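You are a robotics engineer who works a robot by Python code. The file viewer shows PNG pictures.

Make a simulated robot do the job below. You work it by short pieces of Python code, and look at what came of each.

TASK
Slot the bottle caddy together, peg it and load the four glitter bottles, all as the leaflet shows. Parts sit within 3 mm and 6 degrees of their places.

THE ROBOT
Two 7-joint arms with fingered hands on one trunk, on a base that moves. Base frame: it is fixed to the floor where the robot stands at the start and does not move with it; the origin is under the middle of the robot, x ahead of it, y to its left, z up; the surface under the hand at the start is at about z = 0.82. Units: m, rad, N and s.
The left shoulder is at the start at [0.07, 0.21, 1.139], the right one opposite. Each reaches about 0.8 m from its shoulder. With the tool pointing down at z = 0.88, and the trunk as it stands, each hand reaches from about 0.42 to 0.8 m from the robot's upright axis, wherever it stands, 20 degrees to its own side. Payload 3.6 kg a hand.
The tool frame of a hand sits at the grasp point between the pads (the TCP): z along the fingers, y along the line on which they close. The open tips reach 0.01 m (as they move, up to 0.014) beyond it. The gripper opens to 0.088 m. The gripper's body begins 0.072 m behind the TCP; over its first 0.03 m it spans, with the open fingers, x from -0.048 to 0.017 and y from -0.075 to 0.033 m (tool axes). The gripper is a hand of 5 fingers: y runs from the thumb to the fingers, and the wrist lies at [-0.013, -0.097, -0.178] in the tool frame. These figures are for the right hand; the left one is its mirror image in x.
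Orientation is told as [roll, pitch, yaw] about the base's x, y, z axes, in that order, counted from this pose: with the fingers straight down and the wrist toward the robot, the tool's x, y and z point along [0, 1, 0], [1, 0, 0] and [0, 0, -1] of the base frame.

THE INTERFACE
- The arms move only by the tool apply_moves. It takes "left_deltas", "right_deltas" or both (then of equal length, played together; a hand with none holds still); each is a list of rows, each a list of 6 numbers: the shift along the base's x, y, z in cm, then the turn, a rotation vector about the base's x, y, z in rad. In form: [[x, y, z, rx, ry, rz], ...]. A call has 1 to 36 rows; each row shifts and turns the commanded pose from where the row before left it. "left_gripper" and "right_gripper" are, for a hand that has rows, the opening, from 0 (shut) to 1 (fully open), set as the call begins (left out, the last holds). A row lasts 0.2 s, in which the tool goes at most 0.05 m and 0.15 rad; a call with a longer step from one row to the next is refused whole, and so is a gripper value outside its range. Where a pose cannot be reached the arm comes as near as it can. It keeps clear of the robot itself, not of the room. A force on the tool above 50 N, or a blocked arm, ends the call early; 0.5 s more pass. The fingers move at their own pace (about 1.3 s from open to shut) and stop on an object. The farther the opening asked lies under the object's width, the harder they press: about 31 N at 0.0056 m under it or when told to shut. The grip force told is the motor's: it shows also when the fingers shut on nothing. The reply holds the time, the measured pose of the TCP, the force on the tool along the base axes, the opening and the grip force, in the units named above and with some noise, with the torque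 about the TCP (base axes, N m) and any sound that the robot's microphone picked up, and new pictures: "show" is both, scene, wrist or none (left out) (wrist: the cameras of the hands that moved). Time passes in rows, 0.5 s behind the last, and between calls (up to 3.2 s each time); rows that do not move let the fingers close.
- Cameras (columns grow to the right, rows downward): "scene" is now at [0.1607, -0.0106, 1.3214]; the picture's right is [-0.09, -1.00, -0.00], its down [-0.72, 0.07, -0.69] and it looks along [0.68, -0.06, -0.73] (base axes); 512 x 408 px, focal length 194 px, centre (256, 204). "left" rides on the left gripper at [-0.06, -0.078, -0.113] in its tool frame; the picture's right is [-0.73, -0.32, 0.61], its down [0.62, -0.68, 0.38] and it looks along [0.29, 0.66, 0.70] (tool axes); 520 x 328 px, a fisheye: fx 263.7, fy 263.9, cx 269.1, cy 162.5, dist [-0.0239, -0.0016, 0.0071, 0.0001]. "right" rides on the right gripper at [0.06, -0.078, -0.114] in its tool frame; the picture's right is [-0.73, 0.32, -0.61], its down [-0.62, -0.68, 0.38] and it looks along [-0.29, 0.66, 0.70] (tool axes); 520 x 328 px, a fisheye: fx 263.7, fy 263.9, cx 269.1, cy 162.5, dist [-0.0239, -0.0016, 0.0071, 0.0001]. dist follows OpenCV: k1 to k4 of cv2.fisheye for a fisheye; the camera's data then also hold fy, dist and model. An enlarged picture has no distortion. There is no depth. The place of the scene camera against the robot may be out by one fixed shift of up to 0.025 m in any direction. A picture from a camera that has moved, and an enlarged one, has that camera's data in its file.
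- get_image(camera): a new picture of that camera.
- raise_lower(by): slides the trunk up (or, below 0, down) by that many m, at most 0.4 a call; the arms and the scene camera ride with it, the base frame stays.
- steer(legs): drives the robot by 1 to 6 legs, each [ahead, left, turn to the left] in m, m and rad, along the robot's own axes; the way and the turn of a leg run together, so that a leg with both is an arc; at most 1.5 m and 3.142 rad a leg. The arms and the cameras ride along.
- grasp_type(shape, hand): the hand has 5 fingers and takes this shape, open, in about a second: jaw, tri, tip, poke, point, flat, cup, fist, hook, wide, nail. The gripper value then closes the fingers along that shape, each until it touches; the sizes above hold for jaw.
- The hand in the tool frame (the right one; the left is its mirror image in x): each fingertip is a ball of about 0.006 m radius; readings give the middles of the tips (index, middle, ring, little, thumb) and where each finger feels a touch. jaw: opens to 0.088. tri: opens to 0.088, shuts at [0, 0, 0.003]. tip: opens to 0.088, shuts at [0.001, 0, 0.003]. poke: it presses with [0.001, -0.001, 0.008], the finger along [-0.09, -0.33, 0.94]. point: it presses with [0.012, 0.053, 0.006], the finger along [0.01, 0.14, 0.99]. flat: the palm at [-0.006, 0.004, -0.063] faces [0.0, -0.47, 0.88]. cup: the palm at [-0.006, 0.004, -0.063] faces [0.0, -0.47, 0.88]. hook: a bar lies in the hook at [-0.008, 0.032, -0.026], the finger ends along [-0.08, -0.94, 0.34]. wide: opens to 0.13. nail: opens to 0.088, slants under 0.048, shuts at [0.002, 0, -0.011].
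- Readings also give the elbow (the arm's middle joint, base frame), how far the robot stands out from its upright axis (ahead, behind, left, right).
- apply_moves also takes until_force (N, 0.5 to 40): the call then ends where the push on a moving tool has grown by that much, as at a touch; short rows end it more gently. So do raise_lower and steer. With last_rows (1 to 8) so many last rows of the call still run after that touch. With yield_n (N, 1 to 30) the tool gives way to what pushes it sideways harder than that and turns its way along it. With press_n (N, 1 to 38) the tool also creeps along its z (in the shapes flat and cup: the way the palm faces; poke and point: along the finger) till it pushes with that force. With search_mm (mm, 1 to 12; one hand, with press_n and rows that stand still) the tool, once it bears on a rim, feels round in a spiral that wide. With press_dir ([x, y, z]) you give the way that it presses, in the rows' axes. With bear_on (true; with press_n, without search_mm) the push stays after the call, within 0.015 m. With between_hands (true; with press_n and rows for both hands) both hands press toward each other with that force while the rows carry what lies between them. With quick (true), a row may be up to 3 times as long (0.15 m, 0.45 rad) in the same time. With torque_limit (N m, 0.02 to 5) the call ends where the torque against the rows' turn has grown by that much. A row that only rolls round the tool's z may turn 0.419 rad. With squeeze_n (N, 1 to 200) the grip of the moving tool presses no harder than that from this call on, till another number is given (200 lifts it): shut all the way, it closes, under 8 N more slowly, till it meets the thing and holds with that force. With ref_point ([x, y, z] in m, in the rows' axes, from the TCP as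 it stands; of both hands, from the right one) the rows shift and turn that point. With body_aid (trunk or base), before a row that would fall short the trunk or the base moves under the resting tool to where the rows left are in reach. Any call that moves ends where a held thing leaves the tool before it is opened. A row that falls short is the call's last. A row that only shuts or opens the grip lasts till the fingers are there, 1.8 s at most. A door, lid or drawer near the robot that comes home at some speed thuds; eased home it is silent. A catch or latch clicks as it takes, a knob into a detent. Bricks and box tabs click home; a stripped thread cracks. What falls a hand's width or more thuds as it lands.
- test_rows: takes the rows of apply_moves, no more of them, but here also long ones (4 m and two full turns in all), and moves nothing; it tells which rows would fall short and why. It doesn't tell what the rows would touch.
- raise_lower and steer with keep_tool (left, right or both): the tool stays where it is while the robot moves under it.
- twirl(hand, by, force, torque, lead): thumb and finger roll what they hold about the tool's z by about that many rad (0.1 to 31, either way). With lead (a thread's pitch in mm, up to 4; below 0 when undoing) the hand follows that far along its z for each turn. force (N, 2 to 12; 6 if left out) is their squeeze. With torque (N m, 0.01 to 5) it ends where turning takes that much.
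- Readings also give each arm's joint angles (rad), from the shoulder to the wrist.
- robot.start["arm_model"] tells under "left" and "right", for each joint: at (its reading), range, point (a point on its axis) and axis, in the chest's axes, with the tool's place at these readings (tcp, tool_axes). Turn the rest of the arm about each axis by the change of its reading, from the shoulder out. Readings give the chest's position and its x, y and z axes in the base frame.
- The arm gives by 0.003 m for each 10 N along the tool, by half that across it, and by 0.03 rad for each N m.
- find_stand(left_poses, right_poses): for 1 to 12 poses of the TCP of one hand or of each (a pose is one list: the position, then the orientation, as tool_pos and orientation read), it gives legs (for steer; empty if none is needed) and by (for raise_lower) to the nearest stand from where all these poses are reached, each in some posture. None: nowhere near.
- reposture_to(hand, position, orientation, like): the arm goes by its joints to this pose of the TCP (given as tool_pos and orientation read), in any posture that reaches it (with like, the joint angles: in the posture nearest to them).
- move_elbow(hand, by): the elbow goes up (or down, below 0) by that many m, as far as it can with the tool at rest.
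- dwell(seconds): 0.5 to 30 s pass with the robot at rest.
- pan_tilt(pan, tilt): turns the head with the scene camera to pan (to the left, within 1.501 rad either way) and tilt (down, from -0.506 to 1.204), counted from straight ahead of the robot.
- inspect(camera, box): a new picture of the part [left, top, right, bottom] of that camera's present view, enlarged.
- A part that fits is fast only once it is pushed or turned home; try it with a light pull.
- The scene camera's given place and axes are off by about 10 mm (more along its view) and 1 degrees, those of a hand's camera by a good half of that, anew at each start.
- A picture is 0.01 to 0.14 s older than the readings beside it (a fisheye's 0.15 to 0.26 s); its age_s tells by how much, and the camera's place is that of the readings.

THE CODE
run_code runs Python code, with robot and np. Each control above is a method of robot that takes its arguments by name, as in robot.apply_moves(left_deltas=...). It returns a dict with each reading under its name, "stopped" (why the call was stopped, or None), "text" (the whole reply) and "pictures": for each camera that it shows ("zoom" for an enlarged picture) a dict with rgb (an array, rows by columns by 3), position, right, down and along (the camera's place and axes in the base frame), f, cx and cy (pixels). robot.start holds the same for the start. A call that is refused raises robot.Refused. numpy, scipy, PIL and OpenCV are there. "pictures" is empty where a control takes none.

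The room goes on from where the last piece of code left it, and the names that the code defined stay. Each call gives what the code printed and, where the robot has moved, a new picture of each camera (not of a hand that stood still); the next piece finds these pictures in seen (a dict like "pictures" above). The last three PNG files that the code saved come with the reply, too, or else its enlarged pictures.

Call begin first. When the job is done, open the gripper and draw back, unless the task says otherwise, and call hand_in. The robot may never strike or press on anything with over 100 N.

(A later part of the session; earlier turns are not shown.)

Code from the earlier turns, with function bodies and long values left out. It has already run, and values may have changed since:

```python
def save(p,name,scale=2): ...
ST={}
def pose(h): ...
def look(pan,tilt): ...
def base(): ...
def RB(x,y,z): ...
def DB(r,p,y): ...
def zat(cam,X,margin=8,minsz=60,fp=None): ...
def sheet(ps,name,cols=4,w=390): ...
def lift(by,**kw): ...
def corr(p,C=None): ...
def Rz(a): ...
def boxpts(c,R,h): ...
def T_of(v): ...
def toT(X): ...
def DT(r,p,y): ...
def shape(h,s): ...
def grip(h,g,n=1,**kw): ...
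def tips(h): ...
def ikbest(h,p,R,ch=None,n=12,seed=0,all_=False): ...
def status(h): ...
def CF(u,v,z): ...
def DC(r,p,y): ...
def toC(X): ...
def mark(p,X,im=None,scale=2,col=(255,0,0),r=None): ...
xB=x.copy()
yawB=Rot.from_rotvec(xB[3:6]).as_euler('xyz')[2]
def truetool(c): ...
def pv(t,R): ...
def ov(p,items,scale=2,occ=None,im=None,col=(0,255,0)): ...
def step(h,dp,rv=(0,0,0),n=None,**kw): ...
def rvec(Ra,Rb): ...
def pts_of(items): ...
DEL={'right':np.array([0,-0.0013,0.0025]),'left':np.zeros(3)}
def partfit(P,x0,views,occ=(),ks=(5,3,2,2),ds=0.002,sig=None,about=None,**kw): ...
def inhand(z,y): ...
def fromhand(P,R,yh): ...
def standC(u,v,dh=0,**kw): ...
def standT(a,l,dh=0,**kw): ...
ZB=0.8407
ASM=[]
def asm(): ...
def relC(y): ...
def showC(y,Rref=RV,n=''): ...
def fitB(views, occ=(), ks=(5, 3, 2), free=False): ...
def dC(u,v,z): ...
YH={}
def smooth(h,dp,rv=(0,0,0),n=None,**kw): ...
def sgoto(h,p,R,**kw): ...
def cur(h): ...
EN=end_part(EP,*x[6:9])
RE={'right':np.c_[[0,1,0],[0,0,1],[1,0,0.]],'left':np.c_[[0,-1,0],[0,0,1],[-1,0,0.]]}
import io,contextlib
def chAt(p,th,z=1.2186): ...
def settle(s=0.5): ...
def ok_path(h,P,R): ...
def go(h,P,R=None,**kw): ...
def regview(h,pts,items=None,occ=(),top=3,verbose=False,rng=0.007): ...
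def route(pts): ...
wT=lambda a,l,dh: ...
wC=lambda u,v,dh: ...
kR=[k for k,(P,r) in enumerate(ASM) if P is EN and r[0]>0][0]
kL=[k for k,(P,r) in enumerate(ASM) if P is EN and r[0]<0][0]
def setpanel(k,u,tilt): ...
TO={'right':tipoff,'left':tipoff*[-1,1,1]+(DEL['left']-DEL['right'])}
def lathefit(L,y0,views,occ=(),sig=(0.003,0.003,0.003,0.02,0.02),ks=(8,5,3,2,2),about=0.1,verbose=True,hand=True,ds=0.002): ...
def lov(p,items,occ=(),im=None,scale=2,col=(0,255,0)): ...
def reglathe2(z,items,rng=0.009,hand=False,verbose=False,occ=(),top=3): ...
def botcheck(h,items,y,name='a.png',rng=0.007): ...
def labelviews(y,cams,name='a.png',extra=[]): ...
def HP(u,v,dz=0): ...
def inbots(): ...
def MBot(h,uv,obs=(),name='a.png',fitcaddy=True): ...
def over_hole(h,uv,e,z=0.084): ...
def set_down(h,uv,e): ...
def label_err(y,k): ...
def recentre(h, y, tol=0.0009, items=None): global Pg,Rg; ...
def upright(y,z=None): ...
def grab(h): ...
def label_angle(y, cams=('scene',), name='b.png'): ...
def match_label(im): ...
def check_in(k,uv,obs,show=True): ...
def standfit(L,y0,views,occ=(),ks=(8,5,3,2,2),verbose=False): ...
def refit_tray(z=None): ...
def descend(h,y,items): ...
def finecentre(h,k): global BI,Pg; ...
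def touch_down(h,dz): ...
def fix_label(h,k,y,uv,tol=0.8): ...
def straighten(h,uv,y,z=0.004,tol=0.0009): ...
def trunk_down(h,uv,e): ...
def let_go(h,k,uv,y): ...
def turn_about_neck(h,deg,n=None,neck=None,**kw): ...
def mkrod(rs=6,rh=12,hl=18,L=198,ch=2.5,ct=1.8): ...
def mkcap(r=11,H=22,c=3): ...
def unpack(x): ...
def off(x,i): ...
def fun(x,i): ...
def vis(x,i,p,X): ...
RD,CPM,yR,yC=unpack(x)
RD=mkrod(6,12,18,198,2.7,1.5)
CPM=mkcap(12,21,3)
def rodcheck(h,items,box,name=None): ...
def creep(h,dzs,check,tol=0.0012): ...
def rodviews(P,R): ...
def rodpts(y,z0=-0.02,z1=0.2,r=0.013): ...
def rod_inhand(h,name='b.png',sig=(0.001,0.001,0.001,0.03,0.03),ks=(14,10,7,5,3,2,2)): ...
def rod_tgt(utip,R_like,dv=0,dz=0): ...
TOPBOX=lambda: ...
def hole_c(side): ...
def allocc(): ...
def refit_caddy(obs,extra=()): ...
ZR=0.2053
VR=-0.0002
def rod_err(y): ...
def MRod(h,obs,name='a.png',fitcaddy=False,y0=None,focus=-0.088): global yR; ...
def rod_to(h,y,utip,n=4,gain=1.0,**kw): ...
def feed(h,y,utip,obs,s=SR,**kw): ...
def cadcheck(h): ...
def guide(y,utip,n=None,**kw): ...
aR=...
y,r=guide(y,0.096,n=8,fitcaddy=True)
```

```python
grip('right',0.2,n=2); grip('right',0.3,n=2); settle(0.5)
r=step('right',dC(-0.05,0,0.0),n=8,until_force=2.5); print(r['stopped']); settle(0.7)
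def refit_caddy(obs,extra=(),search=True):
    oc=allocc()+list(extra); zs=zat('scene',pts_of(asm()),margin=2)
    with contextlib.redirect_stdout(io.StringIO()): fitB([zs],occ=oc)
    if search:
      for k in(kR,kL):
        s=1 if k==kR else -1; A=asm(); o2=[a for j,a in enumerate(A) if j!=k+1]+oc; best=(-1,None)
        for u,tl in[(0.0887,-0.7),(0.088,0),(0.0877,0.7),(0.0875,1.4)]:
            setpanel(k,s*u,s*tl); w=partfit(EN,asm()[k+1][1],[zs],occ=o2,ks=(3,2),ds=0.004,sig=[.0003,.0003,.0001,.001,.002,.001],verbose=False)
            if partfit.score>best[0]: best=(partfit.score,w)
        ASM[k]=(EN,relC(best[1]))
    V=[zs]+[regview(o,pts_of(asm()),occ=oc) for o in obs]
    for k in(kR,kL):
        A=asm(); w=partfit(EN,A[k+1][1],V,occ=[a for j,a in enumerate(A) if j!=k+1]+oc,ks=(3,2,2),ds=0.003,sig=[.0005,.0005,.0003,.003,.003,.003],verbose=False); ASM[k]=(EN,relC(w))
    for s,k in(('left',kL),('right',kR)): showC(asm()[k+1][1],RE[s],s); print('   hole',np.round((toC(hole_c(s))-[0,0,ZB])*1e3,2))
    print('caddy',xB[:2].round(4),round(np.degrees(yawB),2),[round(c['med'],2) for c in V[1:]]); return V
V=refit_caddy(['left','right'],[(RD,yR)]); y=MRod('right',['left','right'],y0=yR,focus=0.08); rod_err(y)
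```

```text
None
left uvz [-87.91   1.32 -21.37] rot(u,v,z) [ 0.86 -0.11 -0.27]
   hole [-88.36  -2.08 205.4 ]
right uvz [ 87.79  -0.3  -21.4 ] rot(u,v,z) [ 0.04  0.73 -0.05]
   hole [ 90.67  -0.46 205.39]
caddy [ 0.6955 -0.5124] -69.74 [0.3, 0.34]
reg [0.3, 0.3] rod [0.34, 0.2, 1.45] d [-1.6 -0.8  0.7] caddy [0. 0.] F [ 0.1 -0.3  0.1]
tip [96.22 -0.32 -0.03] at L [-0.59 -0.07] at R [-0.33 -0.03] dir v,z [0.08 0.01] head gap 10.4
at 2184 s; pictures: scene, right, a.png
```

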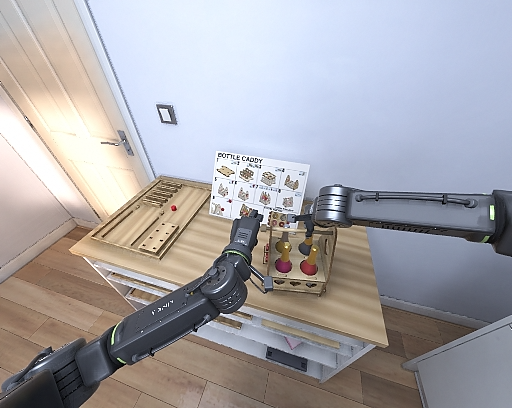

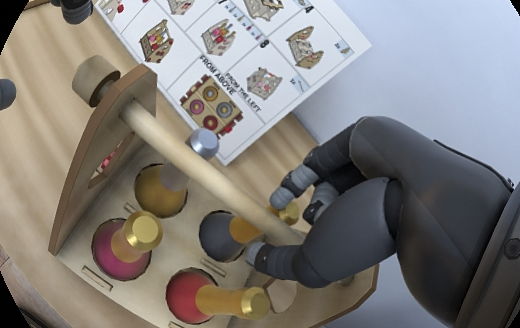

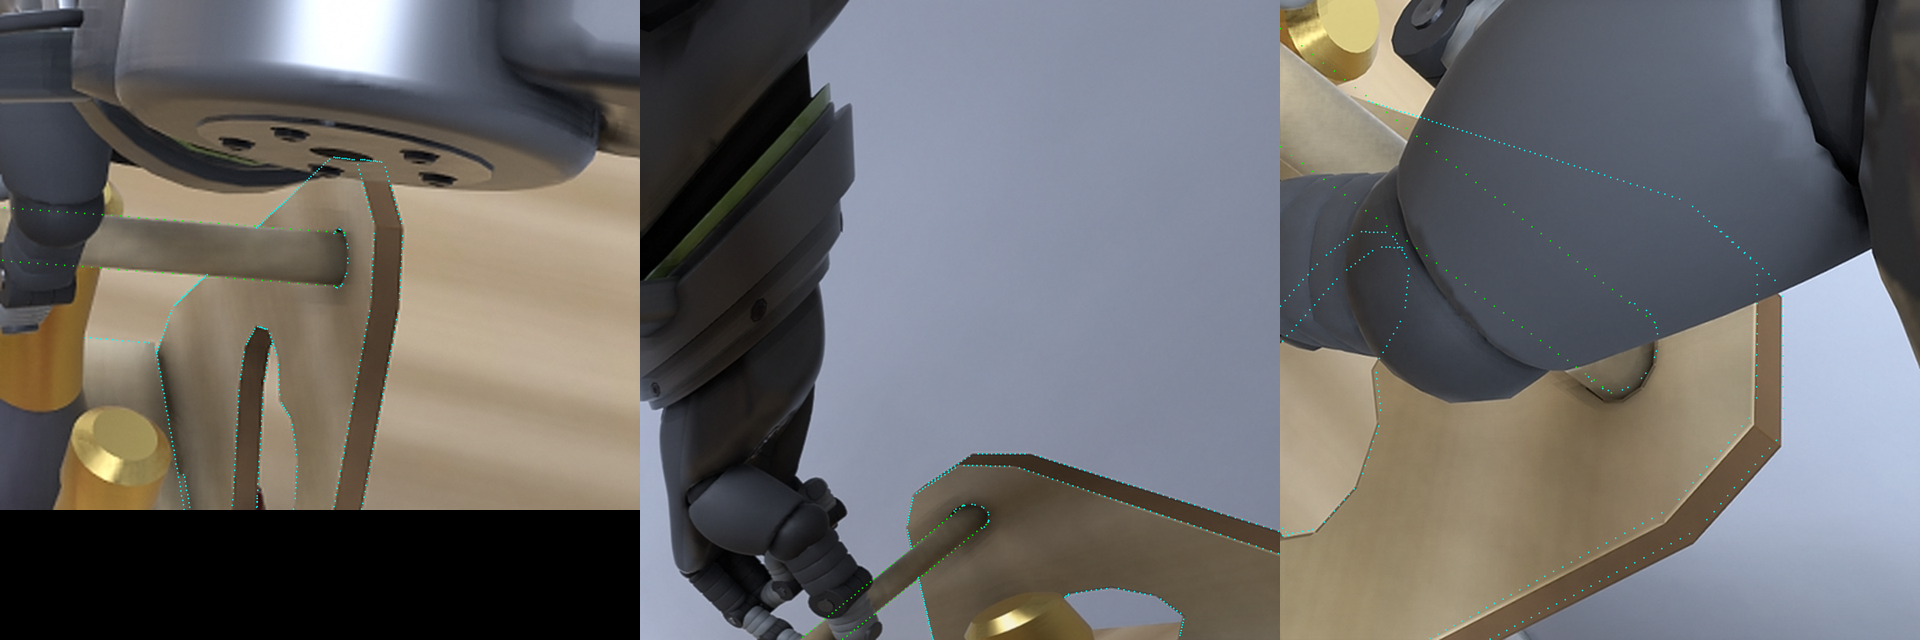

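```python
setpanel(kL,-0.088,-0.1); ASM[kL]=(EN,ASM[kL][1])
h='right'; t,Rr=T_of(yR); Rg=DC(0,0,0); Pg=CF(0.012,VR,ZB+ZR-0.0007)-Rg@(np.array([0,-0.0005,0.0025])+DEL[h]); P,R=cadcheck(h)
if np.linalg.norm(((P-Pg)@Rz(yawB))[1:])>0.001: step(h,dC(0,*(((Pg-P)@Rz(yawB))[1:])),n=2); P,R=cadcheck(h)
grip(h,0.0,n=4,squeeze_n=4); settle(0.5); status(h)
r=step(h,dC(0.0095,0,0),n=5,until_force=2.5); print(r['stopped']); settle(0.7); status(h)
y=MRod('right',['left','right'],y0=pv(t+dC(0.0095,0,0),Rr),focus=-0.095); rod_err(y)
```

```text
med 0.22 true-read [2.8 2.1 0.7] err uvz [3.  0.  0.6] [-0.19  0.37 -0.25]
right pos [ 0.6994 -0.528   1.0502] ori [ 0.5 -0.2 20.2] F [-0.01, -0.1, -0.11] T [-0.01, -0.02, 0.0] gap 0.0037 grip 4.0 touch [[0.0001, 0.0058, 0.0037], None, None, None, [0.0003, -0.0059, 0.0027]]
None
right pos [ 0.7039 -0.5363  1.0515] ori [ 0.5 -0.2 20.2] F [-0.45, -0.04, 0.12] T [-0.03, -0.01, -0.02] gap 0.0036 grip 4.3 touch [[0.0011, 0.0056, 0.0036], None, None, None, [-0.0005, -0.0054, 0.0032]]
reg [0.42, 0.39] rod [0.38, 0.19, 0.1] d [-1.6 -0.8  0.7] caddy [0. 0.] F [-0.1 -0.4  0.1]
tip [106.    -1.65   1.44] at L [-1.19  0.64] at R [-1.61  1.36] dir v,z [-0.14  0.23] head gap 0.6
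at 2189 s; pictures: scene, right, a.png
```

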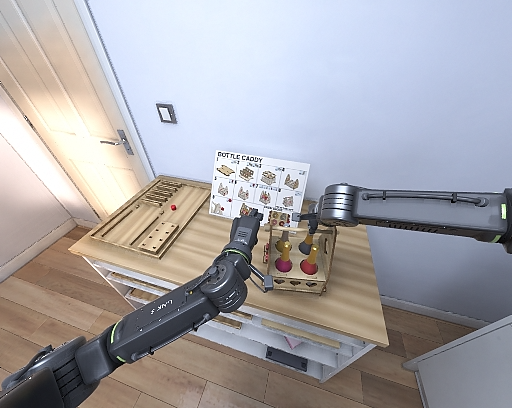

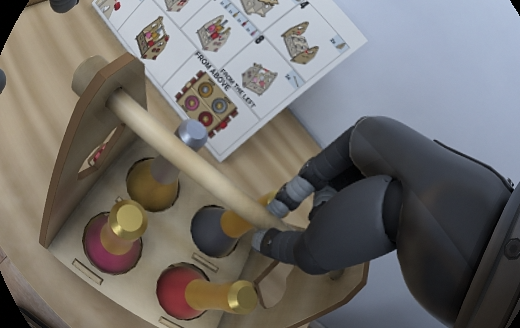

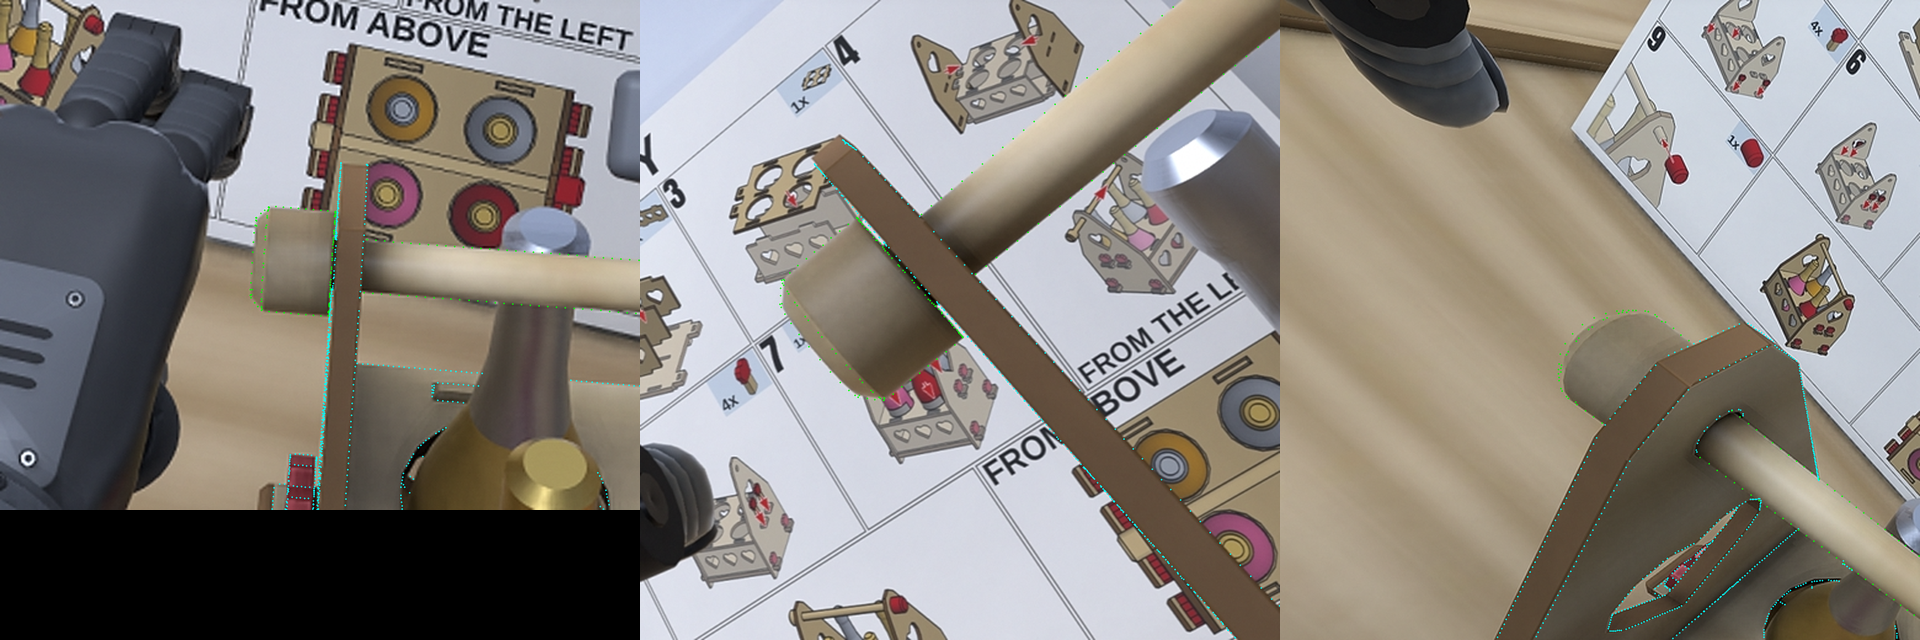

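```python
grip('right',0.2,n=2); grip('right',0.35,n=2); settle(0.5)
r=step('right',[0,0,0.08],n=8,until_force=2.5); print(r['stopped'])
r=step('left',dC(-0.10,-0.06,0.02),n=8)
go('right',CF(0.17,-0.10,ZB+0.28),DC(10,-20,20)); settle(0.7)
V=refit_caddy(['left','right'],[(RD,yR)]); y=MRod('right',['left','right'],y0=yR,focus=0.095,name='b.png'); rod_err(y)
sheet([lov(p,[(RD,yR)]+inbots(),occ=asm(),im=ov(p,asm(),occ=allocc()+[(RD,yR)],col=(0,255,255))) for p in V],'a.png',3,640)
```

```text
None
right at [ 0.6619 -0.7059  1.1199] [  9.6 -20.2  40.7] err mm [ 1.4  0.6 -0.8] deg 0.55 F [0.2, 0.2, 0.2] q [1.731, 1.491, -1.946, 2.222, 0.979, -0.435, 0.74]
left uvz [-87.92  -0.21 -21.54] rot(u,v,z) [-0.06 -0.1  -0.22]
   hole [-88.33   0.02 205.26]
right uvz [ 87.9   -0.45 -21.49] rot(u,v,z) [-0.11  0.16  0.06]
   hole [ 88.55  -0.04 205.31]
caddy [ 0.6954 -0.5122] -69.76 [0.2, 0.23]
reg [0.2, 0.21] rod [0.3, 0.13, 0.13] d [-1.6 -0.8  0.7] caddy [0. 0.] F [-0.1 -0.1 -0.1]
tip [105.94   0.26  -0.55] at L [-0.16 -0.32] at R [ 0.22 -0.53] dir v,z [ 0.12 -0.07] head gap 0.7
at 2200 s; pictures: scene, right, left, b.png, a.png
```

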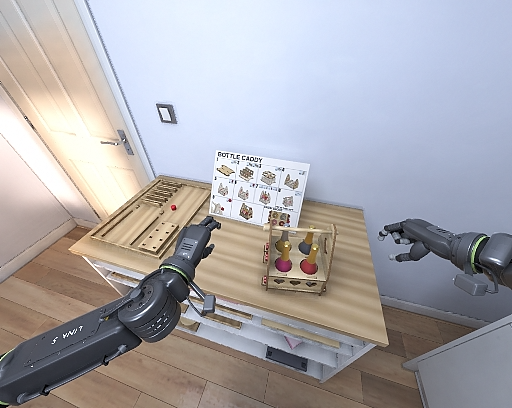

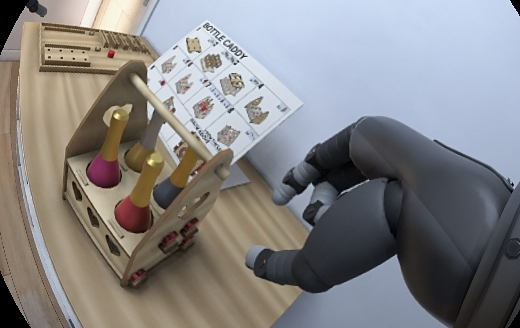

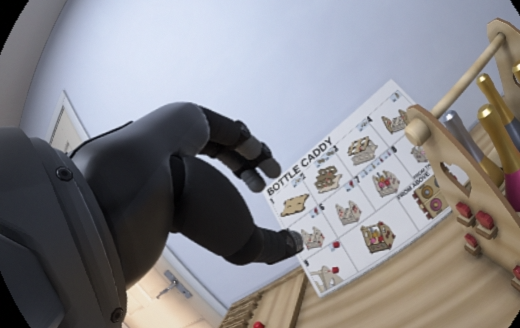

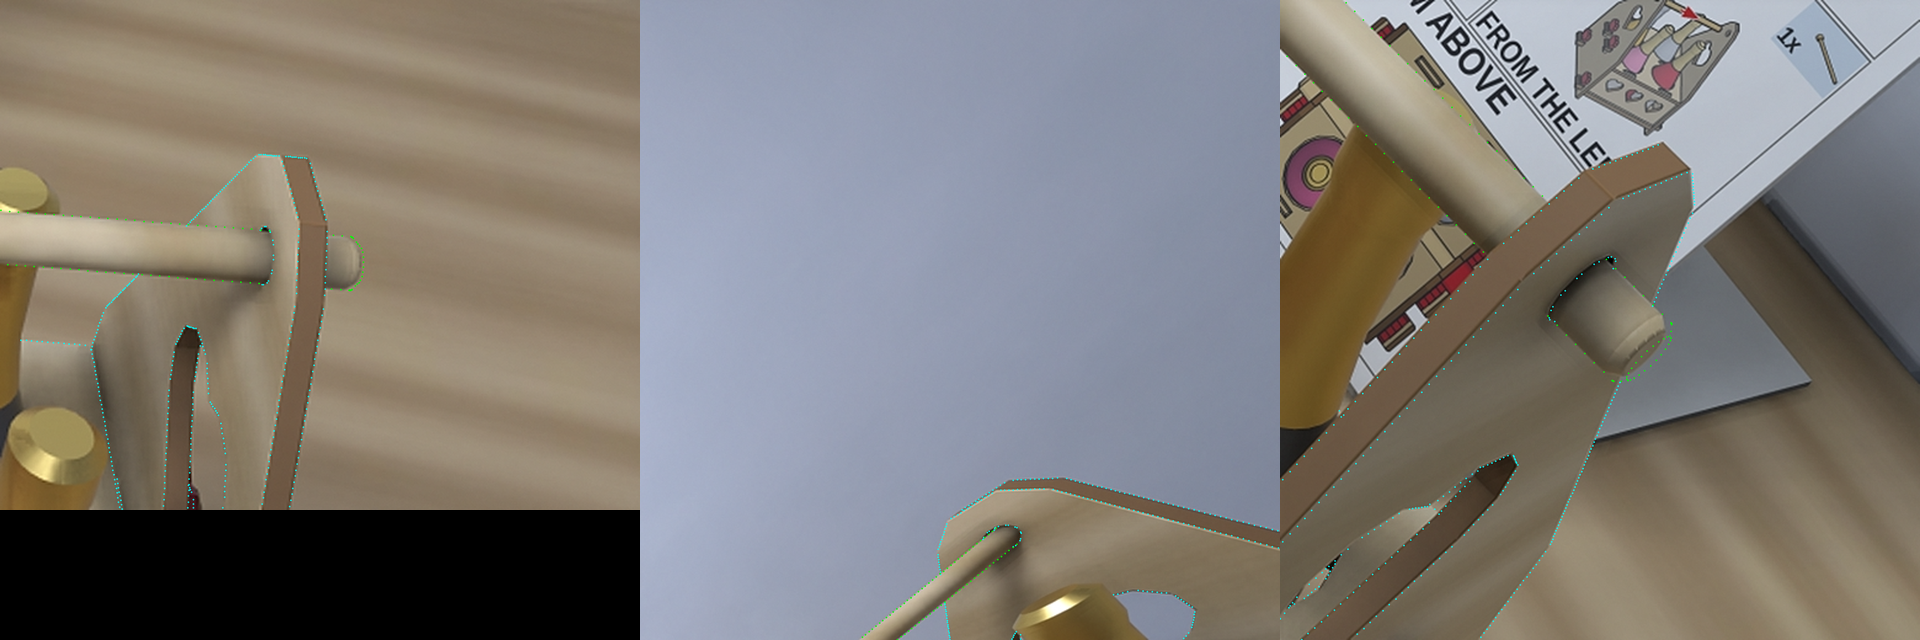

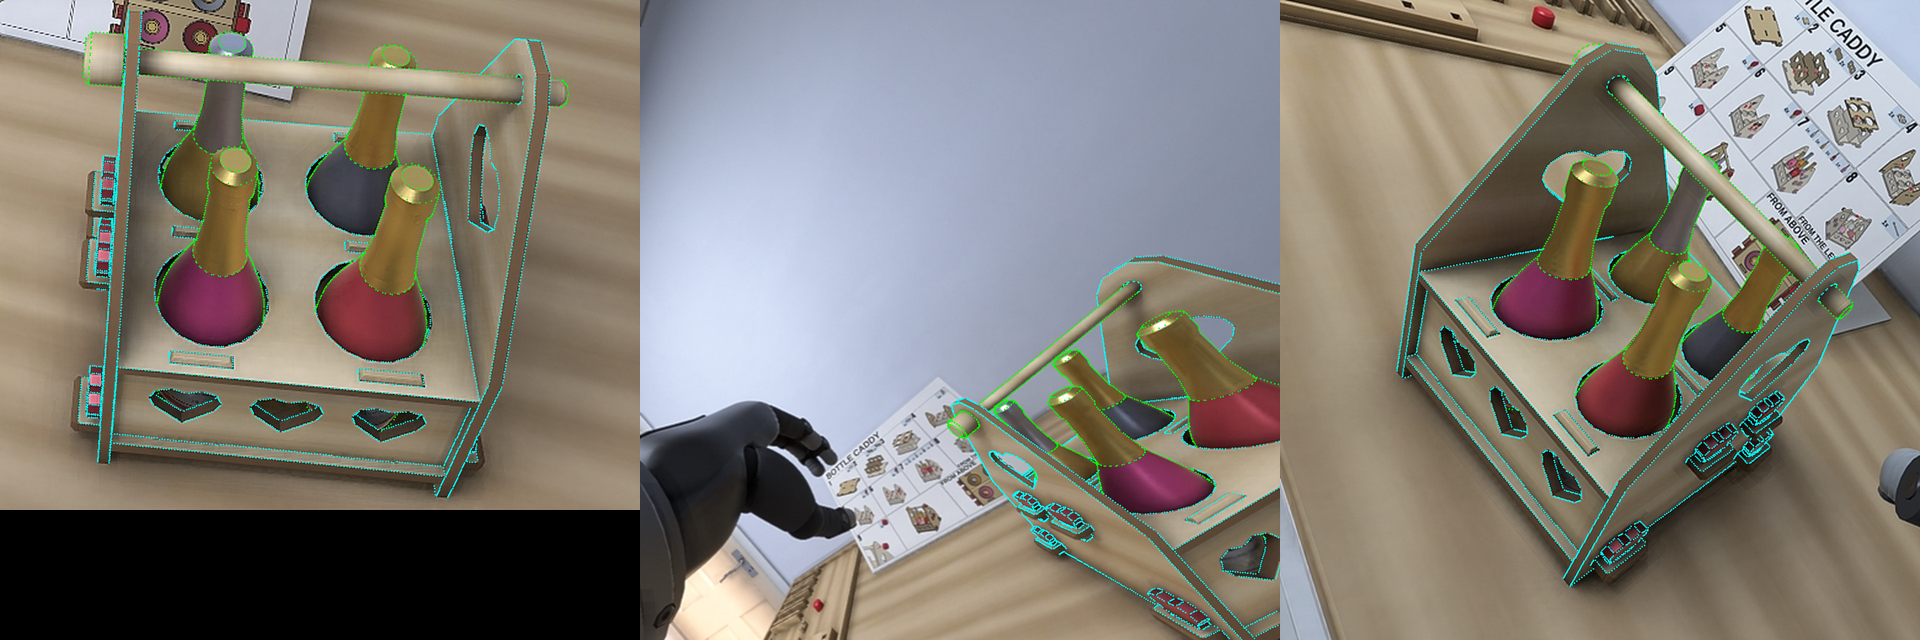

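```python
RD=mkrod(6,12,18,197.3,2.7,1.5); yRod=relC(yR)
print({k:np.round(v@np.eye(3),2).tolist() if hasattr(v,'shape') else v for k,v in TO.items()} if isinstance(TO,dict) else TO)
def sideR(h,el):
    # tool z along the rod toward the caddy; the wrist side (-y) at elevation el from the front
    s=-1 if h=='right' else 1; z=dC(s,0,0); yv=-dC(0,-np.cos(np.radians(el)),np.sin(np.radians(el))); return np.c_[np.cross(yv,z),yv,z]
for su in(0.0,0.06):
  for cz in(1.22,1.30):
    for el in(0,20,45):
        o=[]
        for h,u in(('right',0.11),('left',-0.12)):
            q=ikbest(h,CF(u,0,ZB+ZR),sideR(h,el),ch=chAt(CF(su,-0.56,0),yawB+np.pi/2,cz),n=6); o.append(None if q is None else (round(q[0],2),np.round(q[1],1).tolist()))
        print(su,cz,el,o)
```

```text
{'right': [0.0, -0.0, 0.01], 'left': [0.0, -0.0, 0.01]}
0.0 1.22 0 [(np.float64(0.84), [1.1, 1.0, -1.6, 1.7, 0.8, 0.4, 2.0]), (np.float64(0.85), [1.2, 1.0, -1.6, 1.7, 0.8, 0.4, 2.1])]
0.0 1.22 20 [(np.float64(0.79), [0.5, 0.8, -0.6, 1.7, 1.8, -0.6, 1.0]), (np.float64(0.79), [0.5, 0.8, -0.5, 1.7, -1.4, 0.6, -2.2])]
0.0 1.22 45 [(np.float64(0.79), [0.9, 0.9, -1.0, 1.7, -1.2, 0.6, -1.7]), (np.float64(0.77), [0.9, 1.0, -1.0, 1.7, -1.2, 0.6, -1.7])]
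0.0 1.3 0 [(np.float64(0.89), [1.0, 0.9, -1.5, 1.5, 0.7, 0.5, 2.0]), (np.float64(0.87), [1.0, 0.9, -1.5, 1.5, 0.7, 0.5, 2.0])]
0.0 1.3 20 [(np.float64(0.87), [0.4, 0.7, -0.6, 1.6, 2.0, -0.5, 0.6]), (np.float64(0.64), [1.3, 0.9, -1.9, 1.5, 0.8, 0.4, 2.4])]
0.0 1.3 45 [(np.float64(0.77), [0.7, 0.8, -0.9, 1.6, -1.3, 0.6, -1.9]), (np.float64(0.75), [0.7, 0.8, -0.9, 1.6, -1.2, 0.7, -1.9])]
0.06 1.22 0 [(np.float64(0.81), [1.1, 0.9, -1.5, 1.7, 1.0, 0.3, 1.8]), (np.float64(0.73), [1.2, 1.1, -1.7, 1.6, 0.6, 0.6, 2.3])]
0.06 1.22 20 [(np.float64(0.76), [0.6, 0.7, -0.7, 1.8, 1.5, -0.5, 1.2]), (np.float64(0.64), [0.4, 0.8, -0.3, 1.6, -1.3, 0.8, -2.3])]
0.06 1.22 45 [(np.float64(0.78), [1.0, 0.8, -1.2, 1.7, -1.4, 0.5, -1.5]), (np.float64(0.66), [0.8, 1.0, -0.9, 1.6, -1.1, 0.8, -1.9])]
0.06 1.3 0 [(np.float64(1.01), [0.9, 0.8, -1.5, 1.5, 0.8, 0.4, 1.9]), (np.float64(0.73), [1.0, 1.0, -1.6, 1.4, 0.6, 0.7, 2.2])]
0.06 1.3 20 [(np.float64(0.93), [0.5, 0.6, -0.7, 1.6, 1.8, -0.4, 0.8]), (np.float64(0.56), [0.3, 0.6, -0.3, 1.5, 1.9, -0.9, 0.6])]
0.06 1.3 45 [(np.float64(0.91), [0.8, 0.8, -1.1, 1.6, -1.4, 0.5, -1.7]), (np.float64(0.63), [0.6, 0.9, -0.8, 1.5, -1.1, 0.8, -2.1])]
at 2200 s; pictures: none, as the robot has not moved
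```

```python
route([wC(-0.14,-0.78,0)]); cz=ST['chest position'][2]; print(cz)
go('right',RB(0.52,-0.2,cz-0.20),DB(0,0,20)); shape('right','tri'); grip('right',0.47,n=2,squeeze_n=6)
go('left',RB(0.50,0.22,cz-0.22),DB(-10,-30,-25))
route([wT(-0.70,0.0,5)]); standT(-0.47,0.02,5); lift(1.22-ST['chest position'][2]); look(-0.2,0.75); settle(0.6)
h='right'; zs=zat('scene',boxpts(T_of(yC)[0],np.eye(3),[0.03]*3),margin=4); yC=upright(yC,0.8210); yC=standfit(CPM,yC,[zs],ks=(14,10,6,3,2,2),verbose=True); print(toT(T_of(yC)[0])*1e3)
ZCG=0.012; Rg=DT(0,0,35); Pg=T_of(yC)[0]+[0,0,ZCG]-Rg@(np.array([0,-0.001,0.003])+DEL[h]); print(ok_path(h,Pg,Rg)[1][:50])
go(h,Pg+[0,0,0.06],Rg); capbox=boxpts(T_of(yC)[0]+[0,0,0.01],np.eye(3),[0.03]*3)
P,R=rodcheck(h,[(CPM,yC)],capbox,'a.png'); save(lov(zs,[(CPM,yC)]),'b.png',0.6)
```

```text
1.3061
right at [ 0.4757 -0.6571  1.1075] [ 0.2  0.2 40.8] err mm [1.  0.1 1.4] deg 0.25 F [-0.1, 0.7, -0.1] q [1.787, 1.054, -1.902, 2.032, 1.152, -0.894, 0.801]
left at [ 0.3064 -0.2701  1.0868] [-10.1 -30.2  -4.3] err mm [-0.9  1.4  0.7] deg 0.25 F [0.1, -0.2, 0.0] q [0.674, 1.377, -1.019, 2.152, 0.574, -0.258, 0.895]
base [0.1163 0.1534 0.25  ] asked [0.1177 0.1467 0.247 ]
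fit: ['scene 116/140 in 99 med 0.25']
[ 160.6163 -111.9862  821.    ]
every row is in reach
right fingertips at the last
right at [0.7642 0.1179 0.8987] [ 0.1  0.1 43.9] err mm [ 1.3 -0.3  0.2] deg 0.24 F [0.4, 0.3, -0.2] q [1.532, 0.737, -1.96, 1.436, 1.386, -0.525, 0.328]
med 0.26 n 63 true-read [ 4.   2.3 -1.9] err(tool xy, z) [-2.7  5.2 58.4] [0.63 0.5  0.16]
at 2220 s; pictures: scene, right, left, a.png, b.png
```

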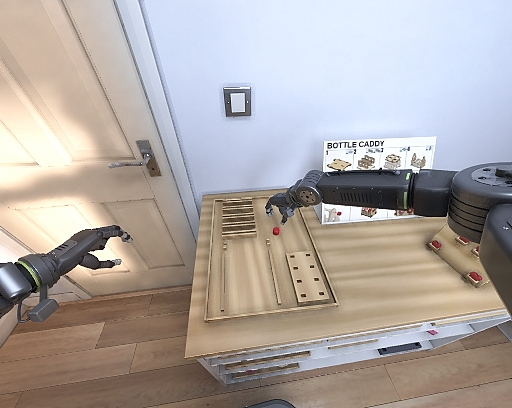

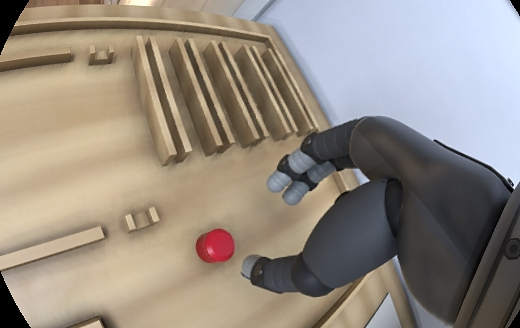

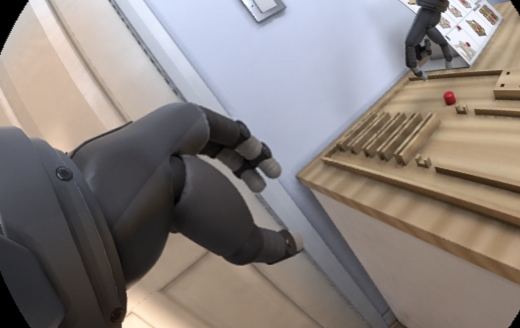

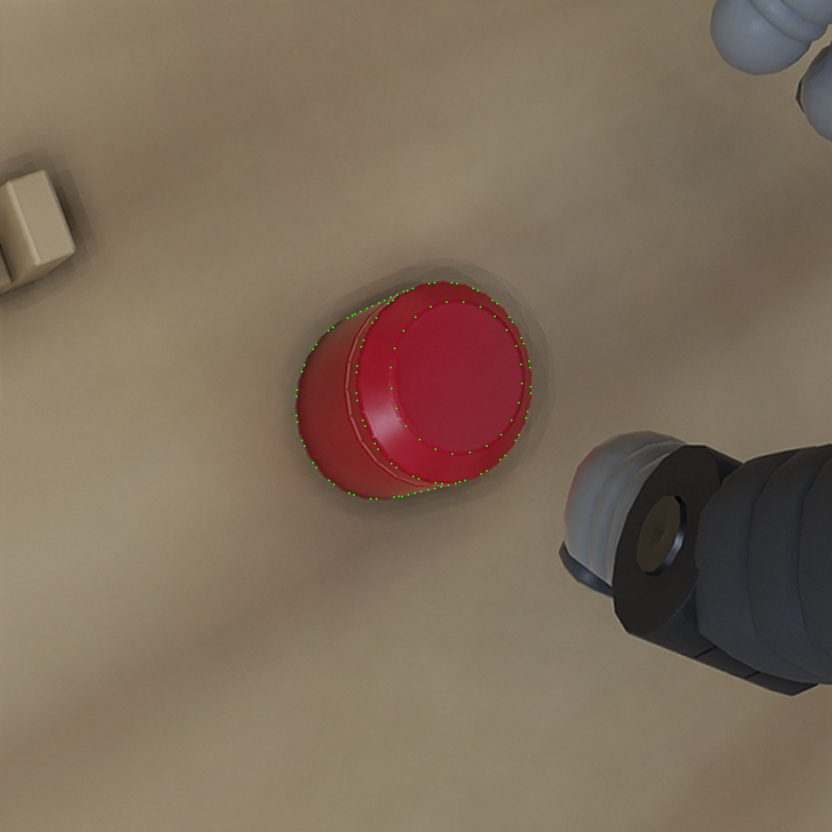

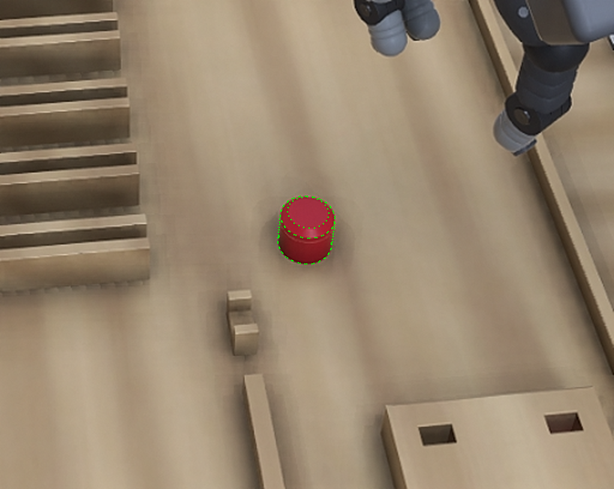

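```python
CI=[(CPM,yC)]
step(h,Pg+[0,0,0.03]-P,rvec(R,Rg)*0,n=5); P,R,ok=creep(h,[0.016,0.006,0.001],lambda:rodcheck(h,CI,capbox),tol=0.0012); print(ok)
T3=P+(tips(h)[[0,1,4]]+DEL[h])@R.T; print(np.round((T3-T_of(yC)[0])@Rg*[1,1,-1]*1e3,1)); status(h)
cl=reglathe2(zat('left',capbox,margin=2,minsz=44),CI,hand=True,rng=0.008); zs=zat('scene',capbox,margin=2,minsz=44)
sheet([mark(p,T3,im=lov(p,CI),r=0.006) for p in(botcheck.c,cl,zs)],'a.png',3,640)
```

```text
med 0.26 n 61 true-read [ 2.6  2.2 -1.7] err(tool xy, z) [ 0.9 -1.2 30.2] [-0.67 -0.41  0.21]
med 0.28 n 63 true-read [ 3.5  1.7 -2.1] err(tool xy, z) [-0.4  1.2 30.1] [0.48 0.54 0.34]
med 0.24 n 64 true-read [ 2.5  1.7 -2.1] err(tool xy, z) [ 0.4 -0.7 29.5] [-0.61 -0.35  0.26]
med 0.35 n 67 true-read [ 3.3  1.9 -0.5] err(tool xy, z) [-0.9  1.1 16.9] [0.43 0.51 0.21]
F [-0.   0.1  0.1] None
med 0.31 n 65 true-read [3.1 1.4 0. ] err(tool xy, z) [-0.1 -0.2 16.6] [0.55 0.56 0.32]
med 0.39 n 68 true-read [ 3.2  0.9 -1.7] err(tool xy, z) [0.9 0.  6.1] [0.92 0.34 0.29]
F [ 0.1  0.1 -0.1] None
med 0.25 n 70 true-read [ 2.9  0.6 -1.5] err(tool xy, z) [ 0.3  0.5 -0. ] [1.13 0.32 0.18]
F [ 0.1 -0.1 -0.1] None
True
[[  7.2  27.2  11.3]
 [ -7.   27.5  11.5]
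 [  0.4 -25.9  12.8]]
right pos [0.7602 0.1182 0.84  ] ori [ 0.1  0.2 43.8] F [-0.02, -0.13, -0.06] T [0.03, 0.02, -0.01] gap 0.0414 grip 0.0 touch None
at 2231 s; pictures: scene, right, a.png
```

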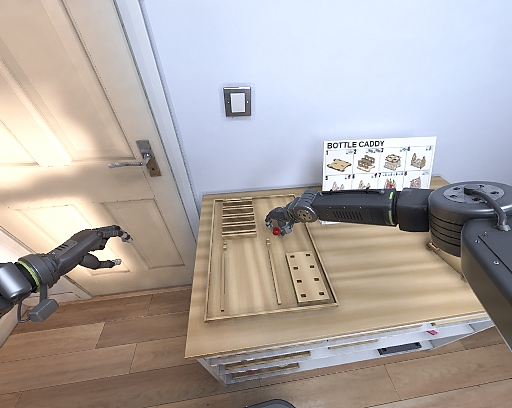

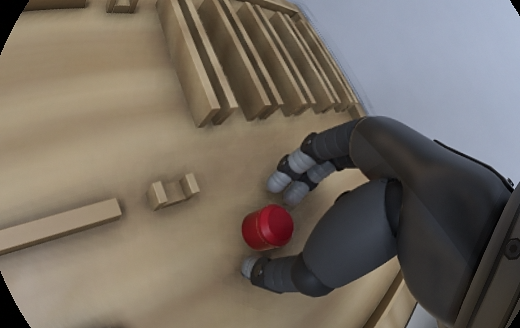

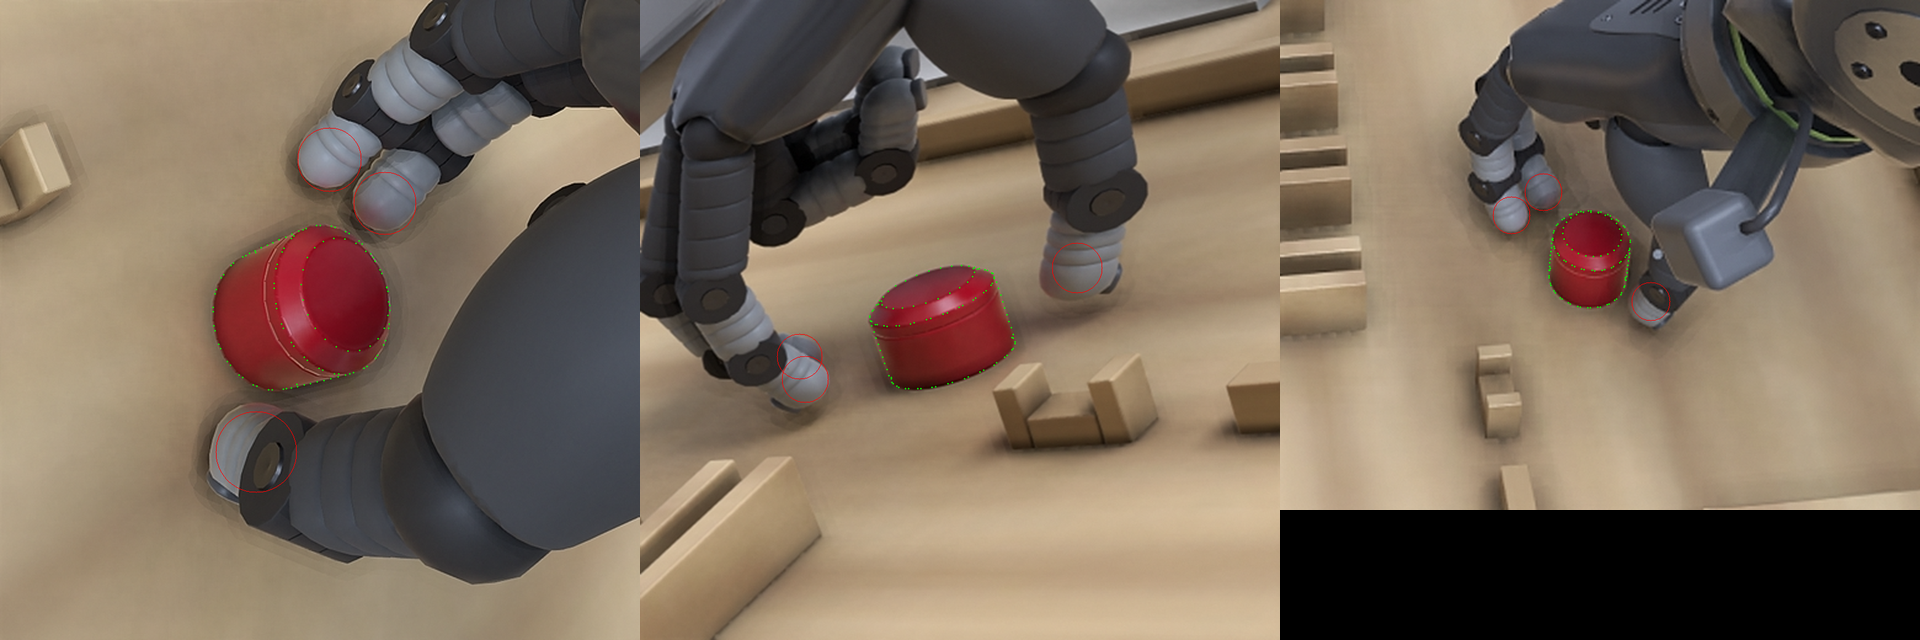

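```python
YH[h]=pv(R.T@(T_of(yC)[0]-P),R.T@T_of(yC)[1])
def cappts(y):
    t,R=T_of(y); return boxpts(t+R[:,2]*0.0105,R,[0.014]*3)
def cap_inhand(h,name='b.png'):
    z=zat(h,cappts(cur(h)),margin=4); P,R=truetool(corr(z))
    y=lathefit(CPM,fromhand(P,R,YH[h]),[z],sig=(0.001,0.001,0.001,0.05,0.05),ks=(16,12,8,5,3,2,2),about=0.011,ds=0.001); YH[h]=inhand(z,y); t,Ry=T_of(y)
    print('cap mid in tool',np.round(R.T@(t+Ry[:,2]*ZCG-P)*1e3-DEL[h]*1e3,1),'axis in tool',np.degrees(R.T@Ry[:,2])[:2].round(2),'gap',ST[h+'_finger_gap'],'grip',ST[h+'_gripper_force'])
    if name: save(lov(z,[(CPM,y)]),name,0.7)
    return y
grip(h,0.33,n=2,squeeze_n=5); grip(h,0.0,n=4,squeeze_n=5); settle(0.5); status(h); grip(h,0.0,n=3,squeeze_n=10); settle(0.5); status(h); yy=cap_inhand(h,name=None)
r=step(h,[0,0,0.03],n=6,until_force=3); settle(0.7); status(h); print(tips(h)[[0,1,4]]); yy=cap_inhand(h)
```

```text
right pos [0.7602 0.1181 0.8403] ori [ 0.1  0.2 43.8] F [0.07, -0.33, -0.14] T [0.02, 0.0, 0.03] gap 0.0163 grip 4.5 touch [[0.0069, 0.0088, 0.0025], [-0.0049, 0.0095, 0.0042], None, None, [0.0012, -0.012, 0.0022]]
right pos [0.7603 0.1181 0.8403] ori [ 0.1  0.1 43.8] F [-0.1, 0.25, 0.49] T [0.03, 0.02, 0.02] gap 0.0142 grip 10.4 touch [[0.0074, 0.0087, 0.0044], [-0.0051, 0.0091, 0.0031], None, None, [0.0016, -0.012, 0.0023]]
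fit: ['right 100/236 in 64 med 0.34']
cap mid in tool [0.3 0.2 3.9] axis in tool [0.22 1.08] gap 0.0142 grip 10.4
right pos [0.7609 0.1166 0.8709] ori [ 0.1  0.2 43.8] F [-0.15, 0.34, -0.09] T [0.02, 0.02, -0.02] gap 0.0141 grip 9.4 touch [[0.0069, 0.0101, 0.0029], [-0.0051, 0.0083, 0.0033], None, None, [0.0004, -0.0124, 0.0025]]
[[ 0.0086  0.0127  0.0041]
 [-0.0073  0.0122  0.0037]
 [-0.0001 -0.0153  0.0029]]
fit: ['right 100/236 in 79 med 0.24']
cap mid in tool [0.4 0.1 3.8] axis in tool [0.75 0.48] gap 0.0141 grip 9.4
at 2239 s; pictures: scene, right, b.png
```

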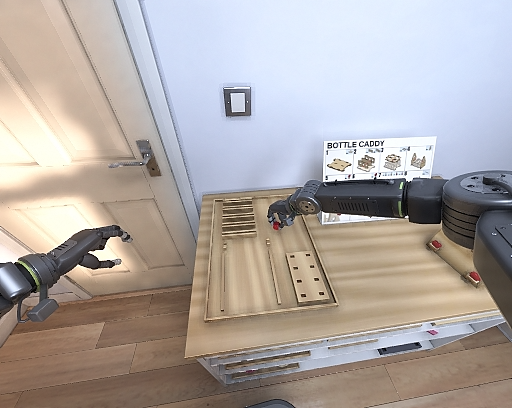

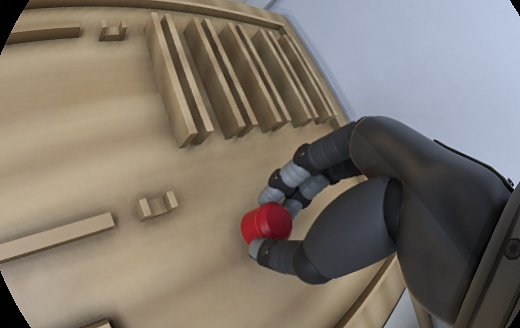

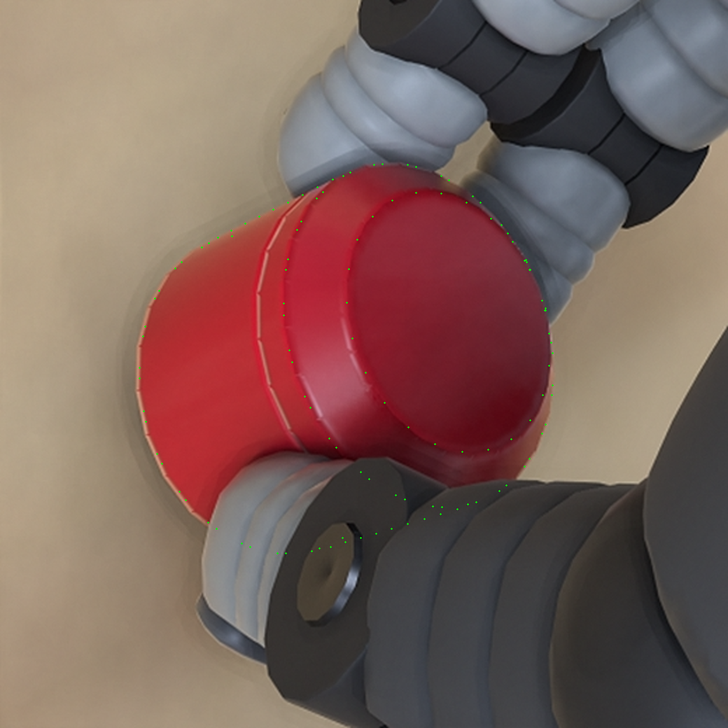

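```python
smooth(h,[0,0,0.08],n=8); lift(0.07)
def sideRB(h,el): return Rz(base()[2]-(yawB+np.pi/2))@sideR(h,el)
Pt,Rt=RB(0.53,-0.13,1.12),sideRB('right',40); print(ok_path(h,Pt,Rt)[1][:200]); sgoto(h,Pt,Rt,n=24)
shape('left','poke'); Pt,Rt=RB(0.53,0.12,1.12),sideRB('left',10); print(ok_path('left',Pt,Rt)[1][:200]); go('left',Pt,Rt); settle(0.7); print(tips('left'),ST['left_finger_gap'])
yy=cap_inhand(h,name=None)
zl=zat('left',cappts(yy),margin=4,minsz=40); save(zl,'a.png',1.5)
```

```text
every row is in reach
right fingertips at the last pose, as now bent (base frame): [[0.676, 0.165, 1.117], [0.666, 0.162, 1.107], [0.661, 0.101, 1.106], [0.655, 0.095, 1.099], [0.65, 0.157, 1.13]]
right err [ 1.1 -0.5  0.5] 0.3 q [1.356, 1.134, -1.662, 1.878, 2.391, -0.304, 1.068]
every row is in reach
left fingertips at the last pose, as now bent (base frame): [[0.606, 0.396, 1.12], [0.589, 0.432, 1.112], [0.581, 0.439, 1.1], [0.577, 0.44, 1.09], [0.596, 0.43, 1.13]]
left at [0.6007 0.4004 1.1203] [-89.9  10.   14.4] err mm [ 0.7 -0.4  0.3] deg 0.11 F [-0.7, 0.0, -0.4] q [0.607, 1.045, -0.876, 1.873, 2.457, -0.257, 0.335]
[[-0.0018 -0.0003  0.0028]
 [ 0.008  -0.0034 -0.0393]
 [ 0.0208 -0.0063 -0.0463]
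 [ 0.0302 -0.0073 -0.0514]
 [-0.0057 -0.0029 -0.0347]] 0.0
fit: ['right 114/230 in 68 med 0.48']
cap mid in tool [0.5 0.1 3.5] axis in tool [1.72 0.36] gap 0.015 grip 9.9
at 2253 s; pictures: scene, right, left, a.png
```

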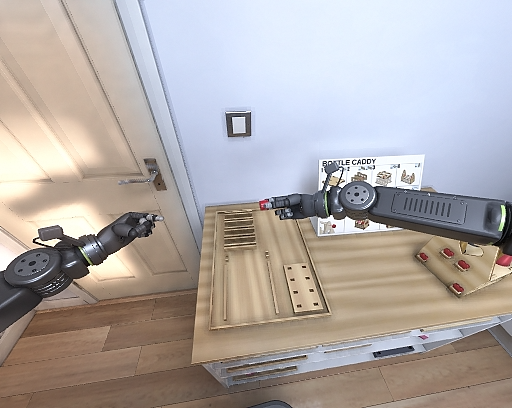

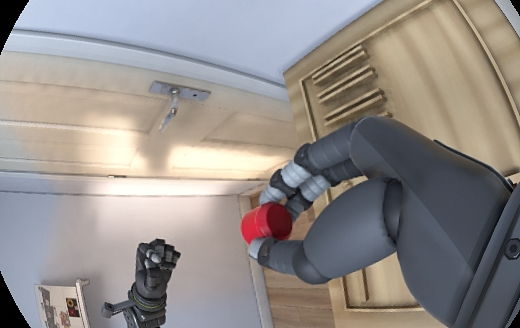

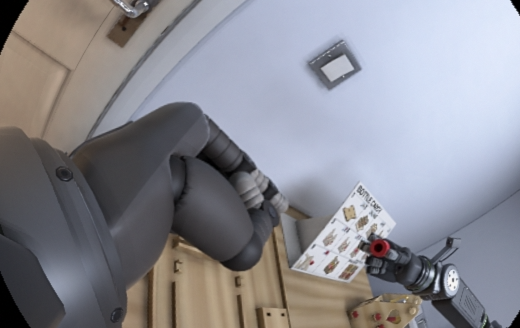

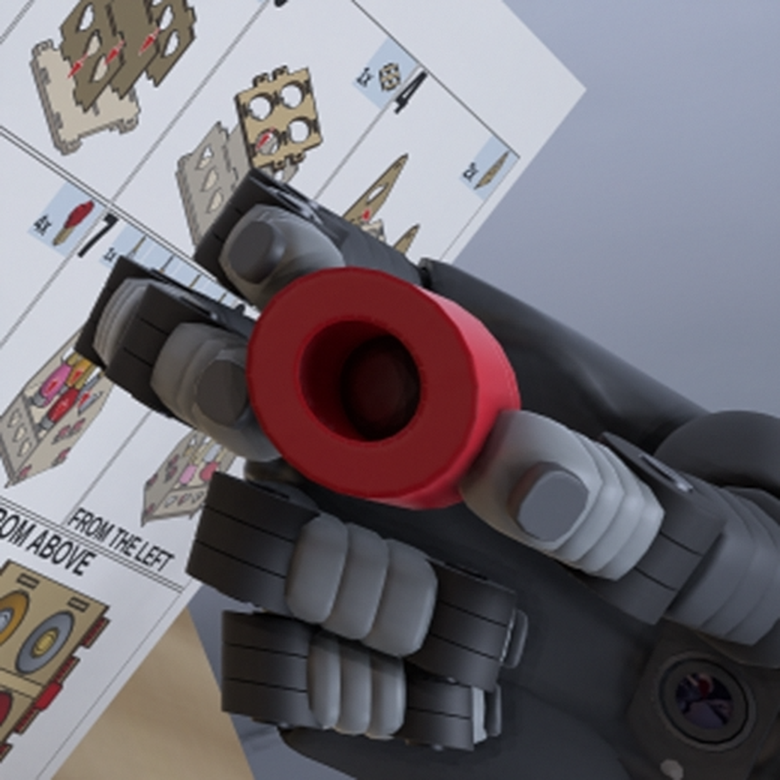

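```python
go('left',RB(0.53,0.21,1.12),sideRB('left',10))
route([wT(-0.68,-0.02,5),wC(0.03,-0.76,0)]); print(toC(pose('left')[0]),toC(pose('right')[0]),ST['stands out'])
standC(0.03,-0.62,0); print(toC(pose('left')[0]),toC(pose('right')[0])); standC(0.03,-0.56,0); look(0.0,0.72); settle(0.7); print(toC(pose('left')[0]),toC(pose('right')[0]),ST['right_elbow'],ST['left_elbow'])
yy=cap_inhand('right')
```

```text
left at [0.5776 0.4862 1.1196] [-89.9  10.   14.5] err mm [-0.2 -1.8 -0.4] deg 0.19 F [0.0, 0.0, -0.2] q [0.316, 1.066, -0.452, 1.74, 2.468, -0.569, 0.29]
[-0.1744 -0.2271  1.1195] [ 0.1662 -0.2284  1.1202] [0.567, 0.267, 0.546, 0.544]
edge clearance 0.442
base [ 0.1318 -0.7552  0.359 ] asked [ 0.1241 -0.7548  0.3533]
[-0.1904 -0.0908  1.1187] [ 0.1484 -0.0863  1.119 ]
edge clearance 0.383
base [ 0.1768 -0.7345  0.352 ] asked [ 0.1804 -0.7341  0.3533]
[-0.1865 -0.0383  1.1204] [ 0.1508 -0.0353  1.1201] [0.5497, -1.1048, 1.2507] [0.1454, -0.2399, 1.143]
fit: ['right 134/236 in 92 med 0.39']
cap mid in tool [ 1.4 -0.5  2.4] axis in tool [-0.31  1.32] gap 0.0163 grip 10.1
at 2266 s; pictures: scene, right, left, b.png
```

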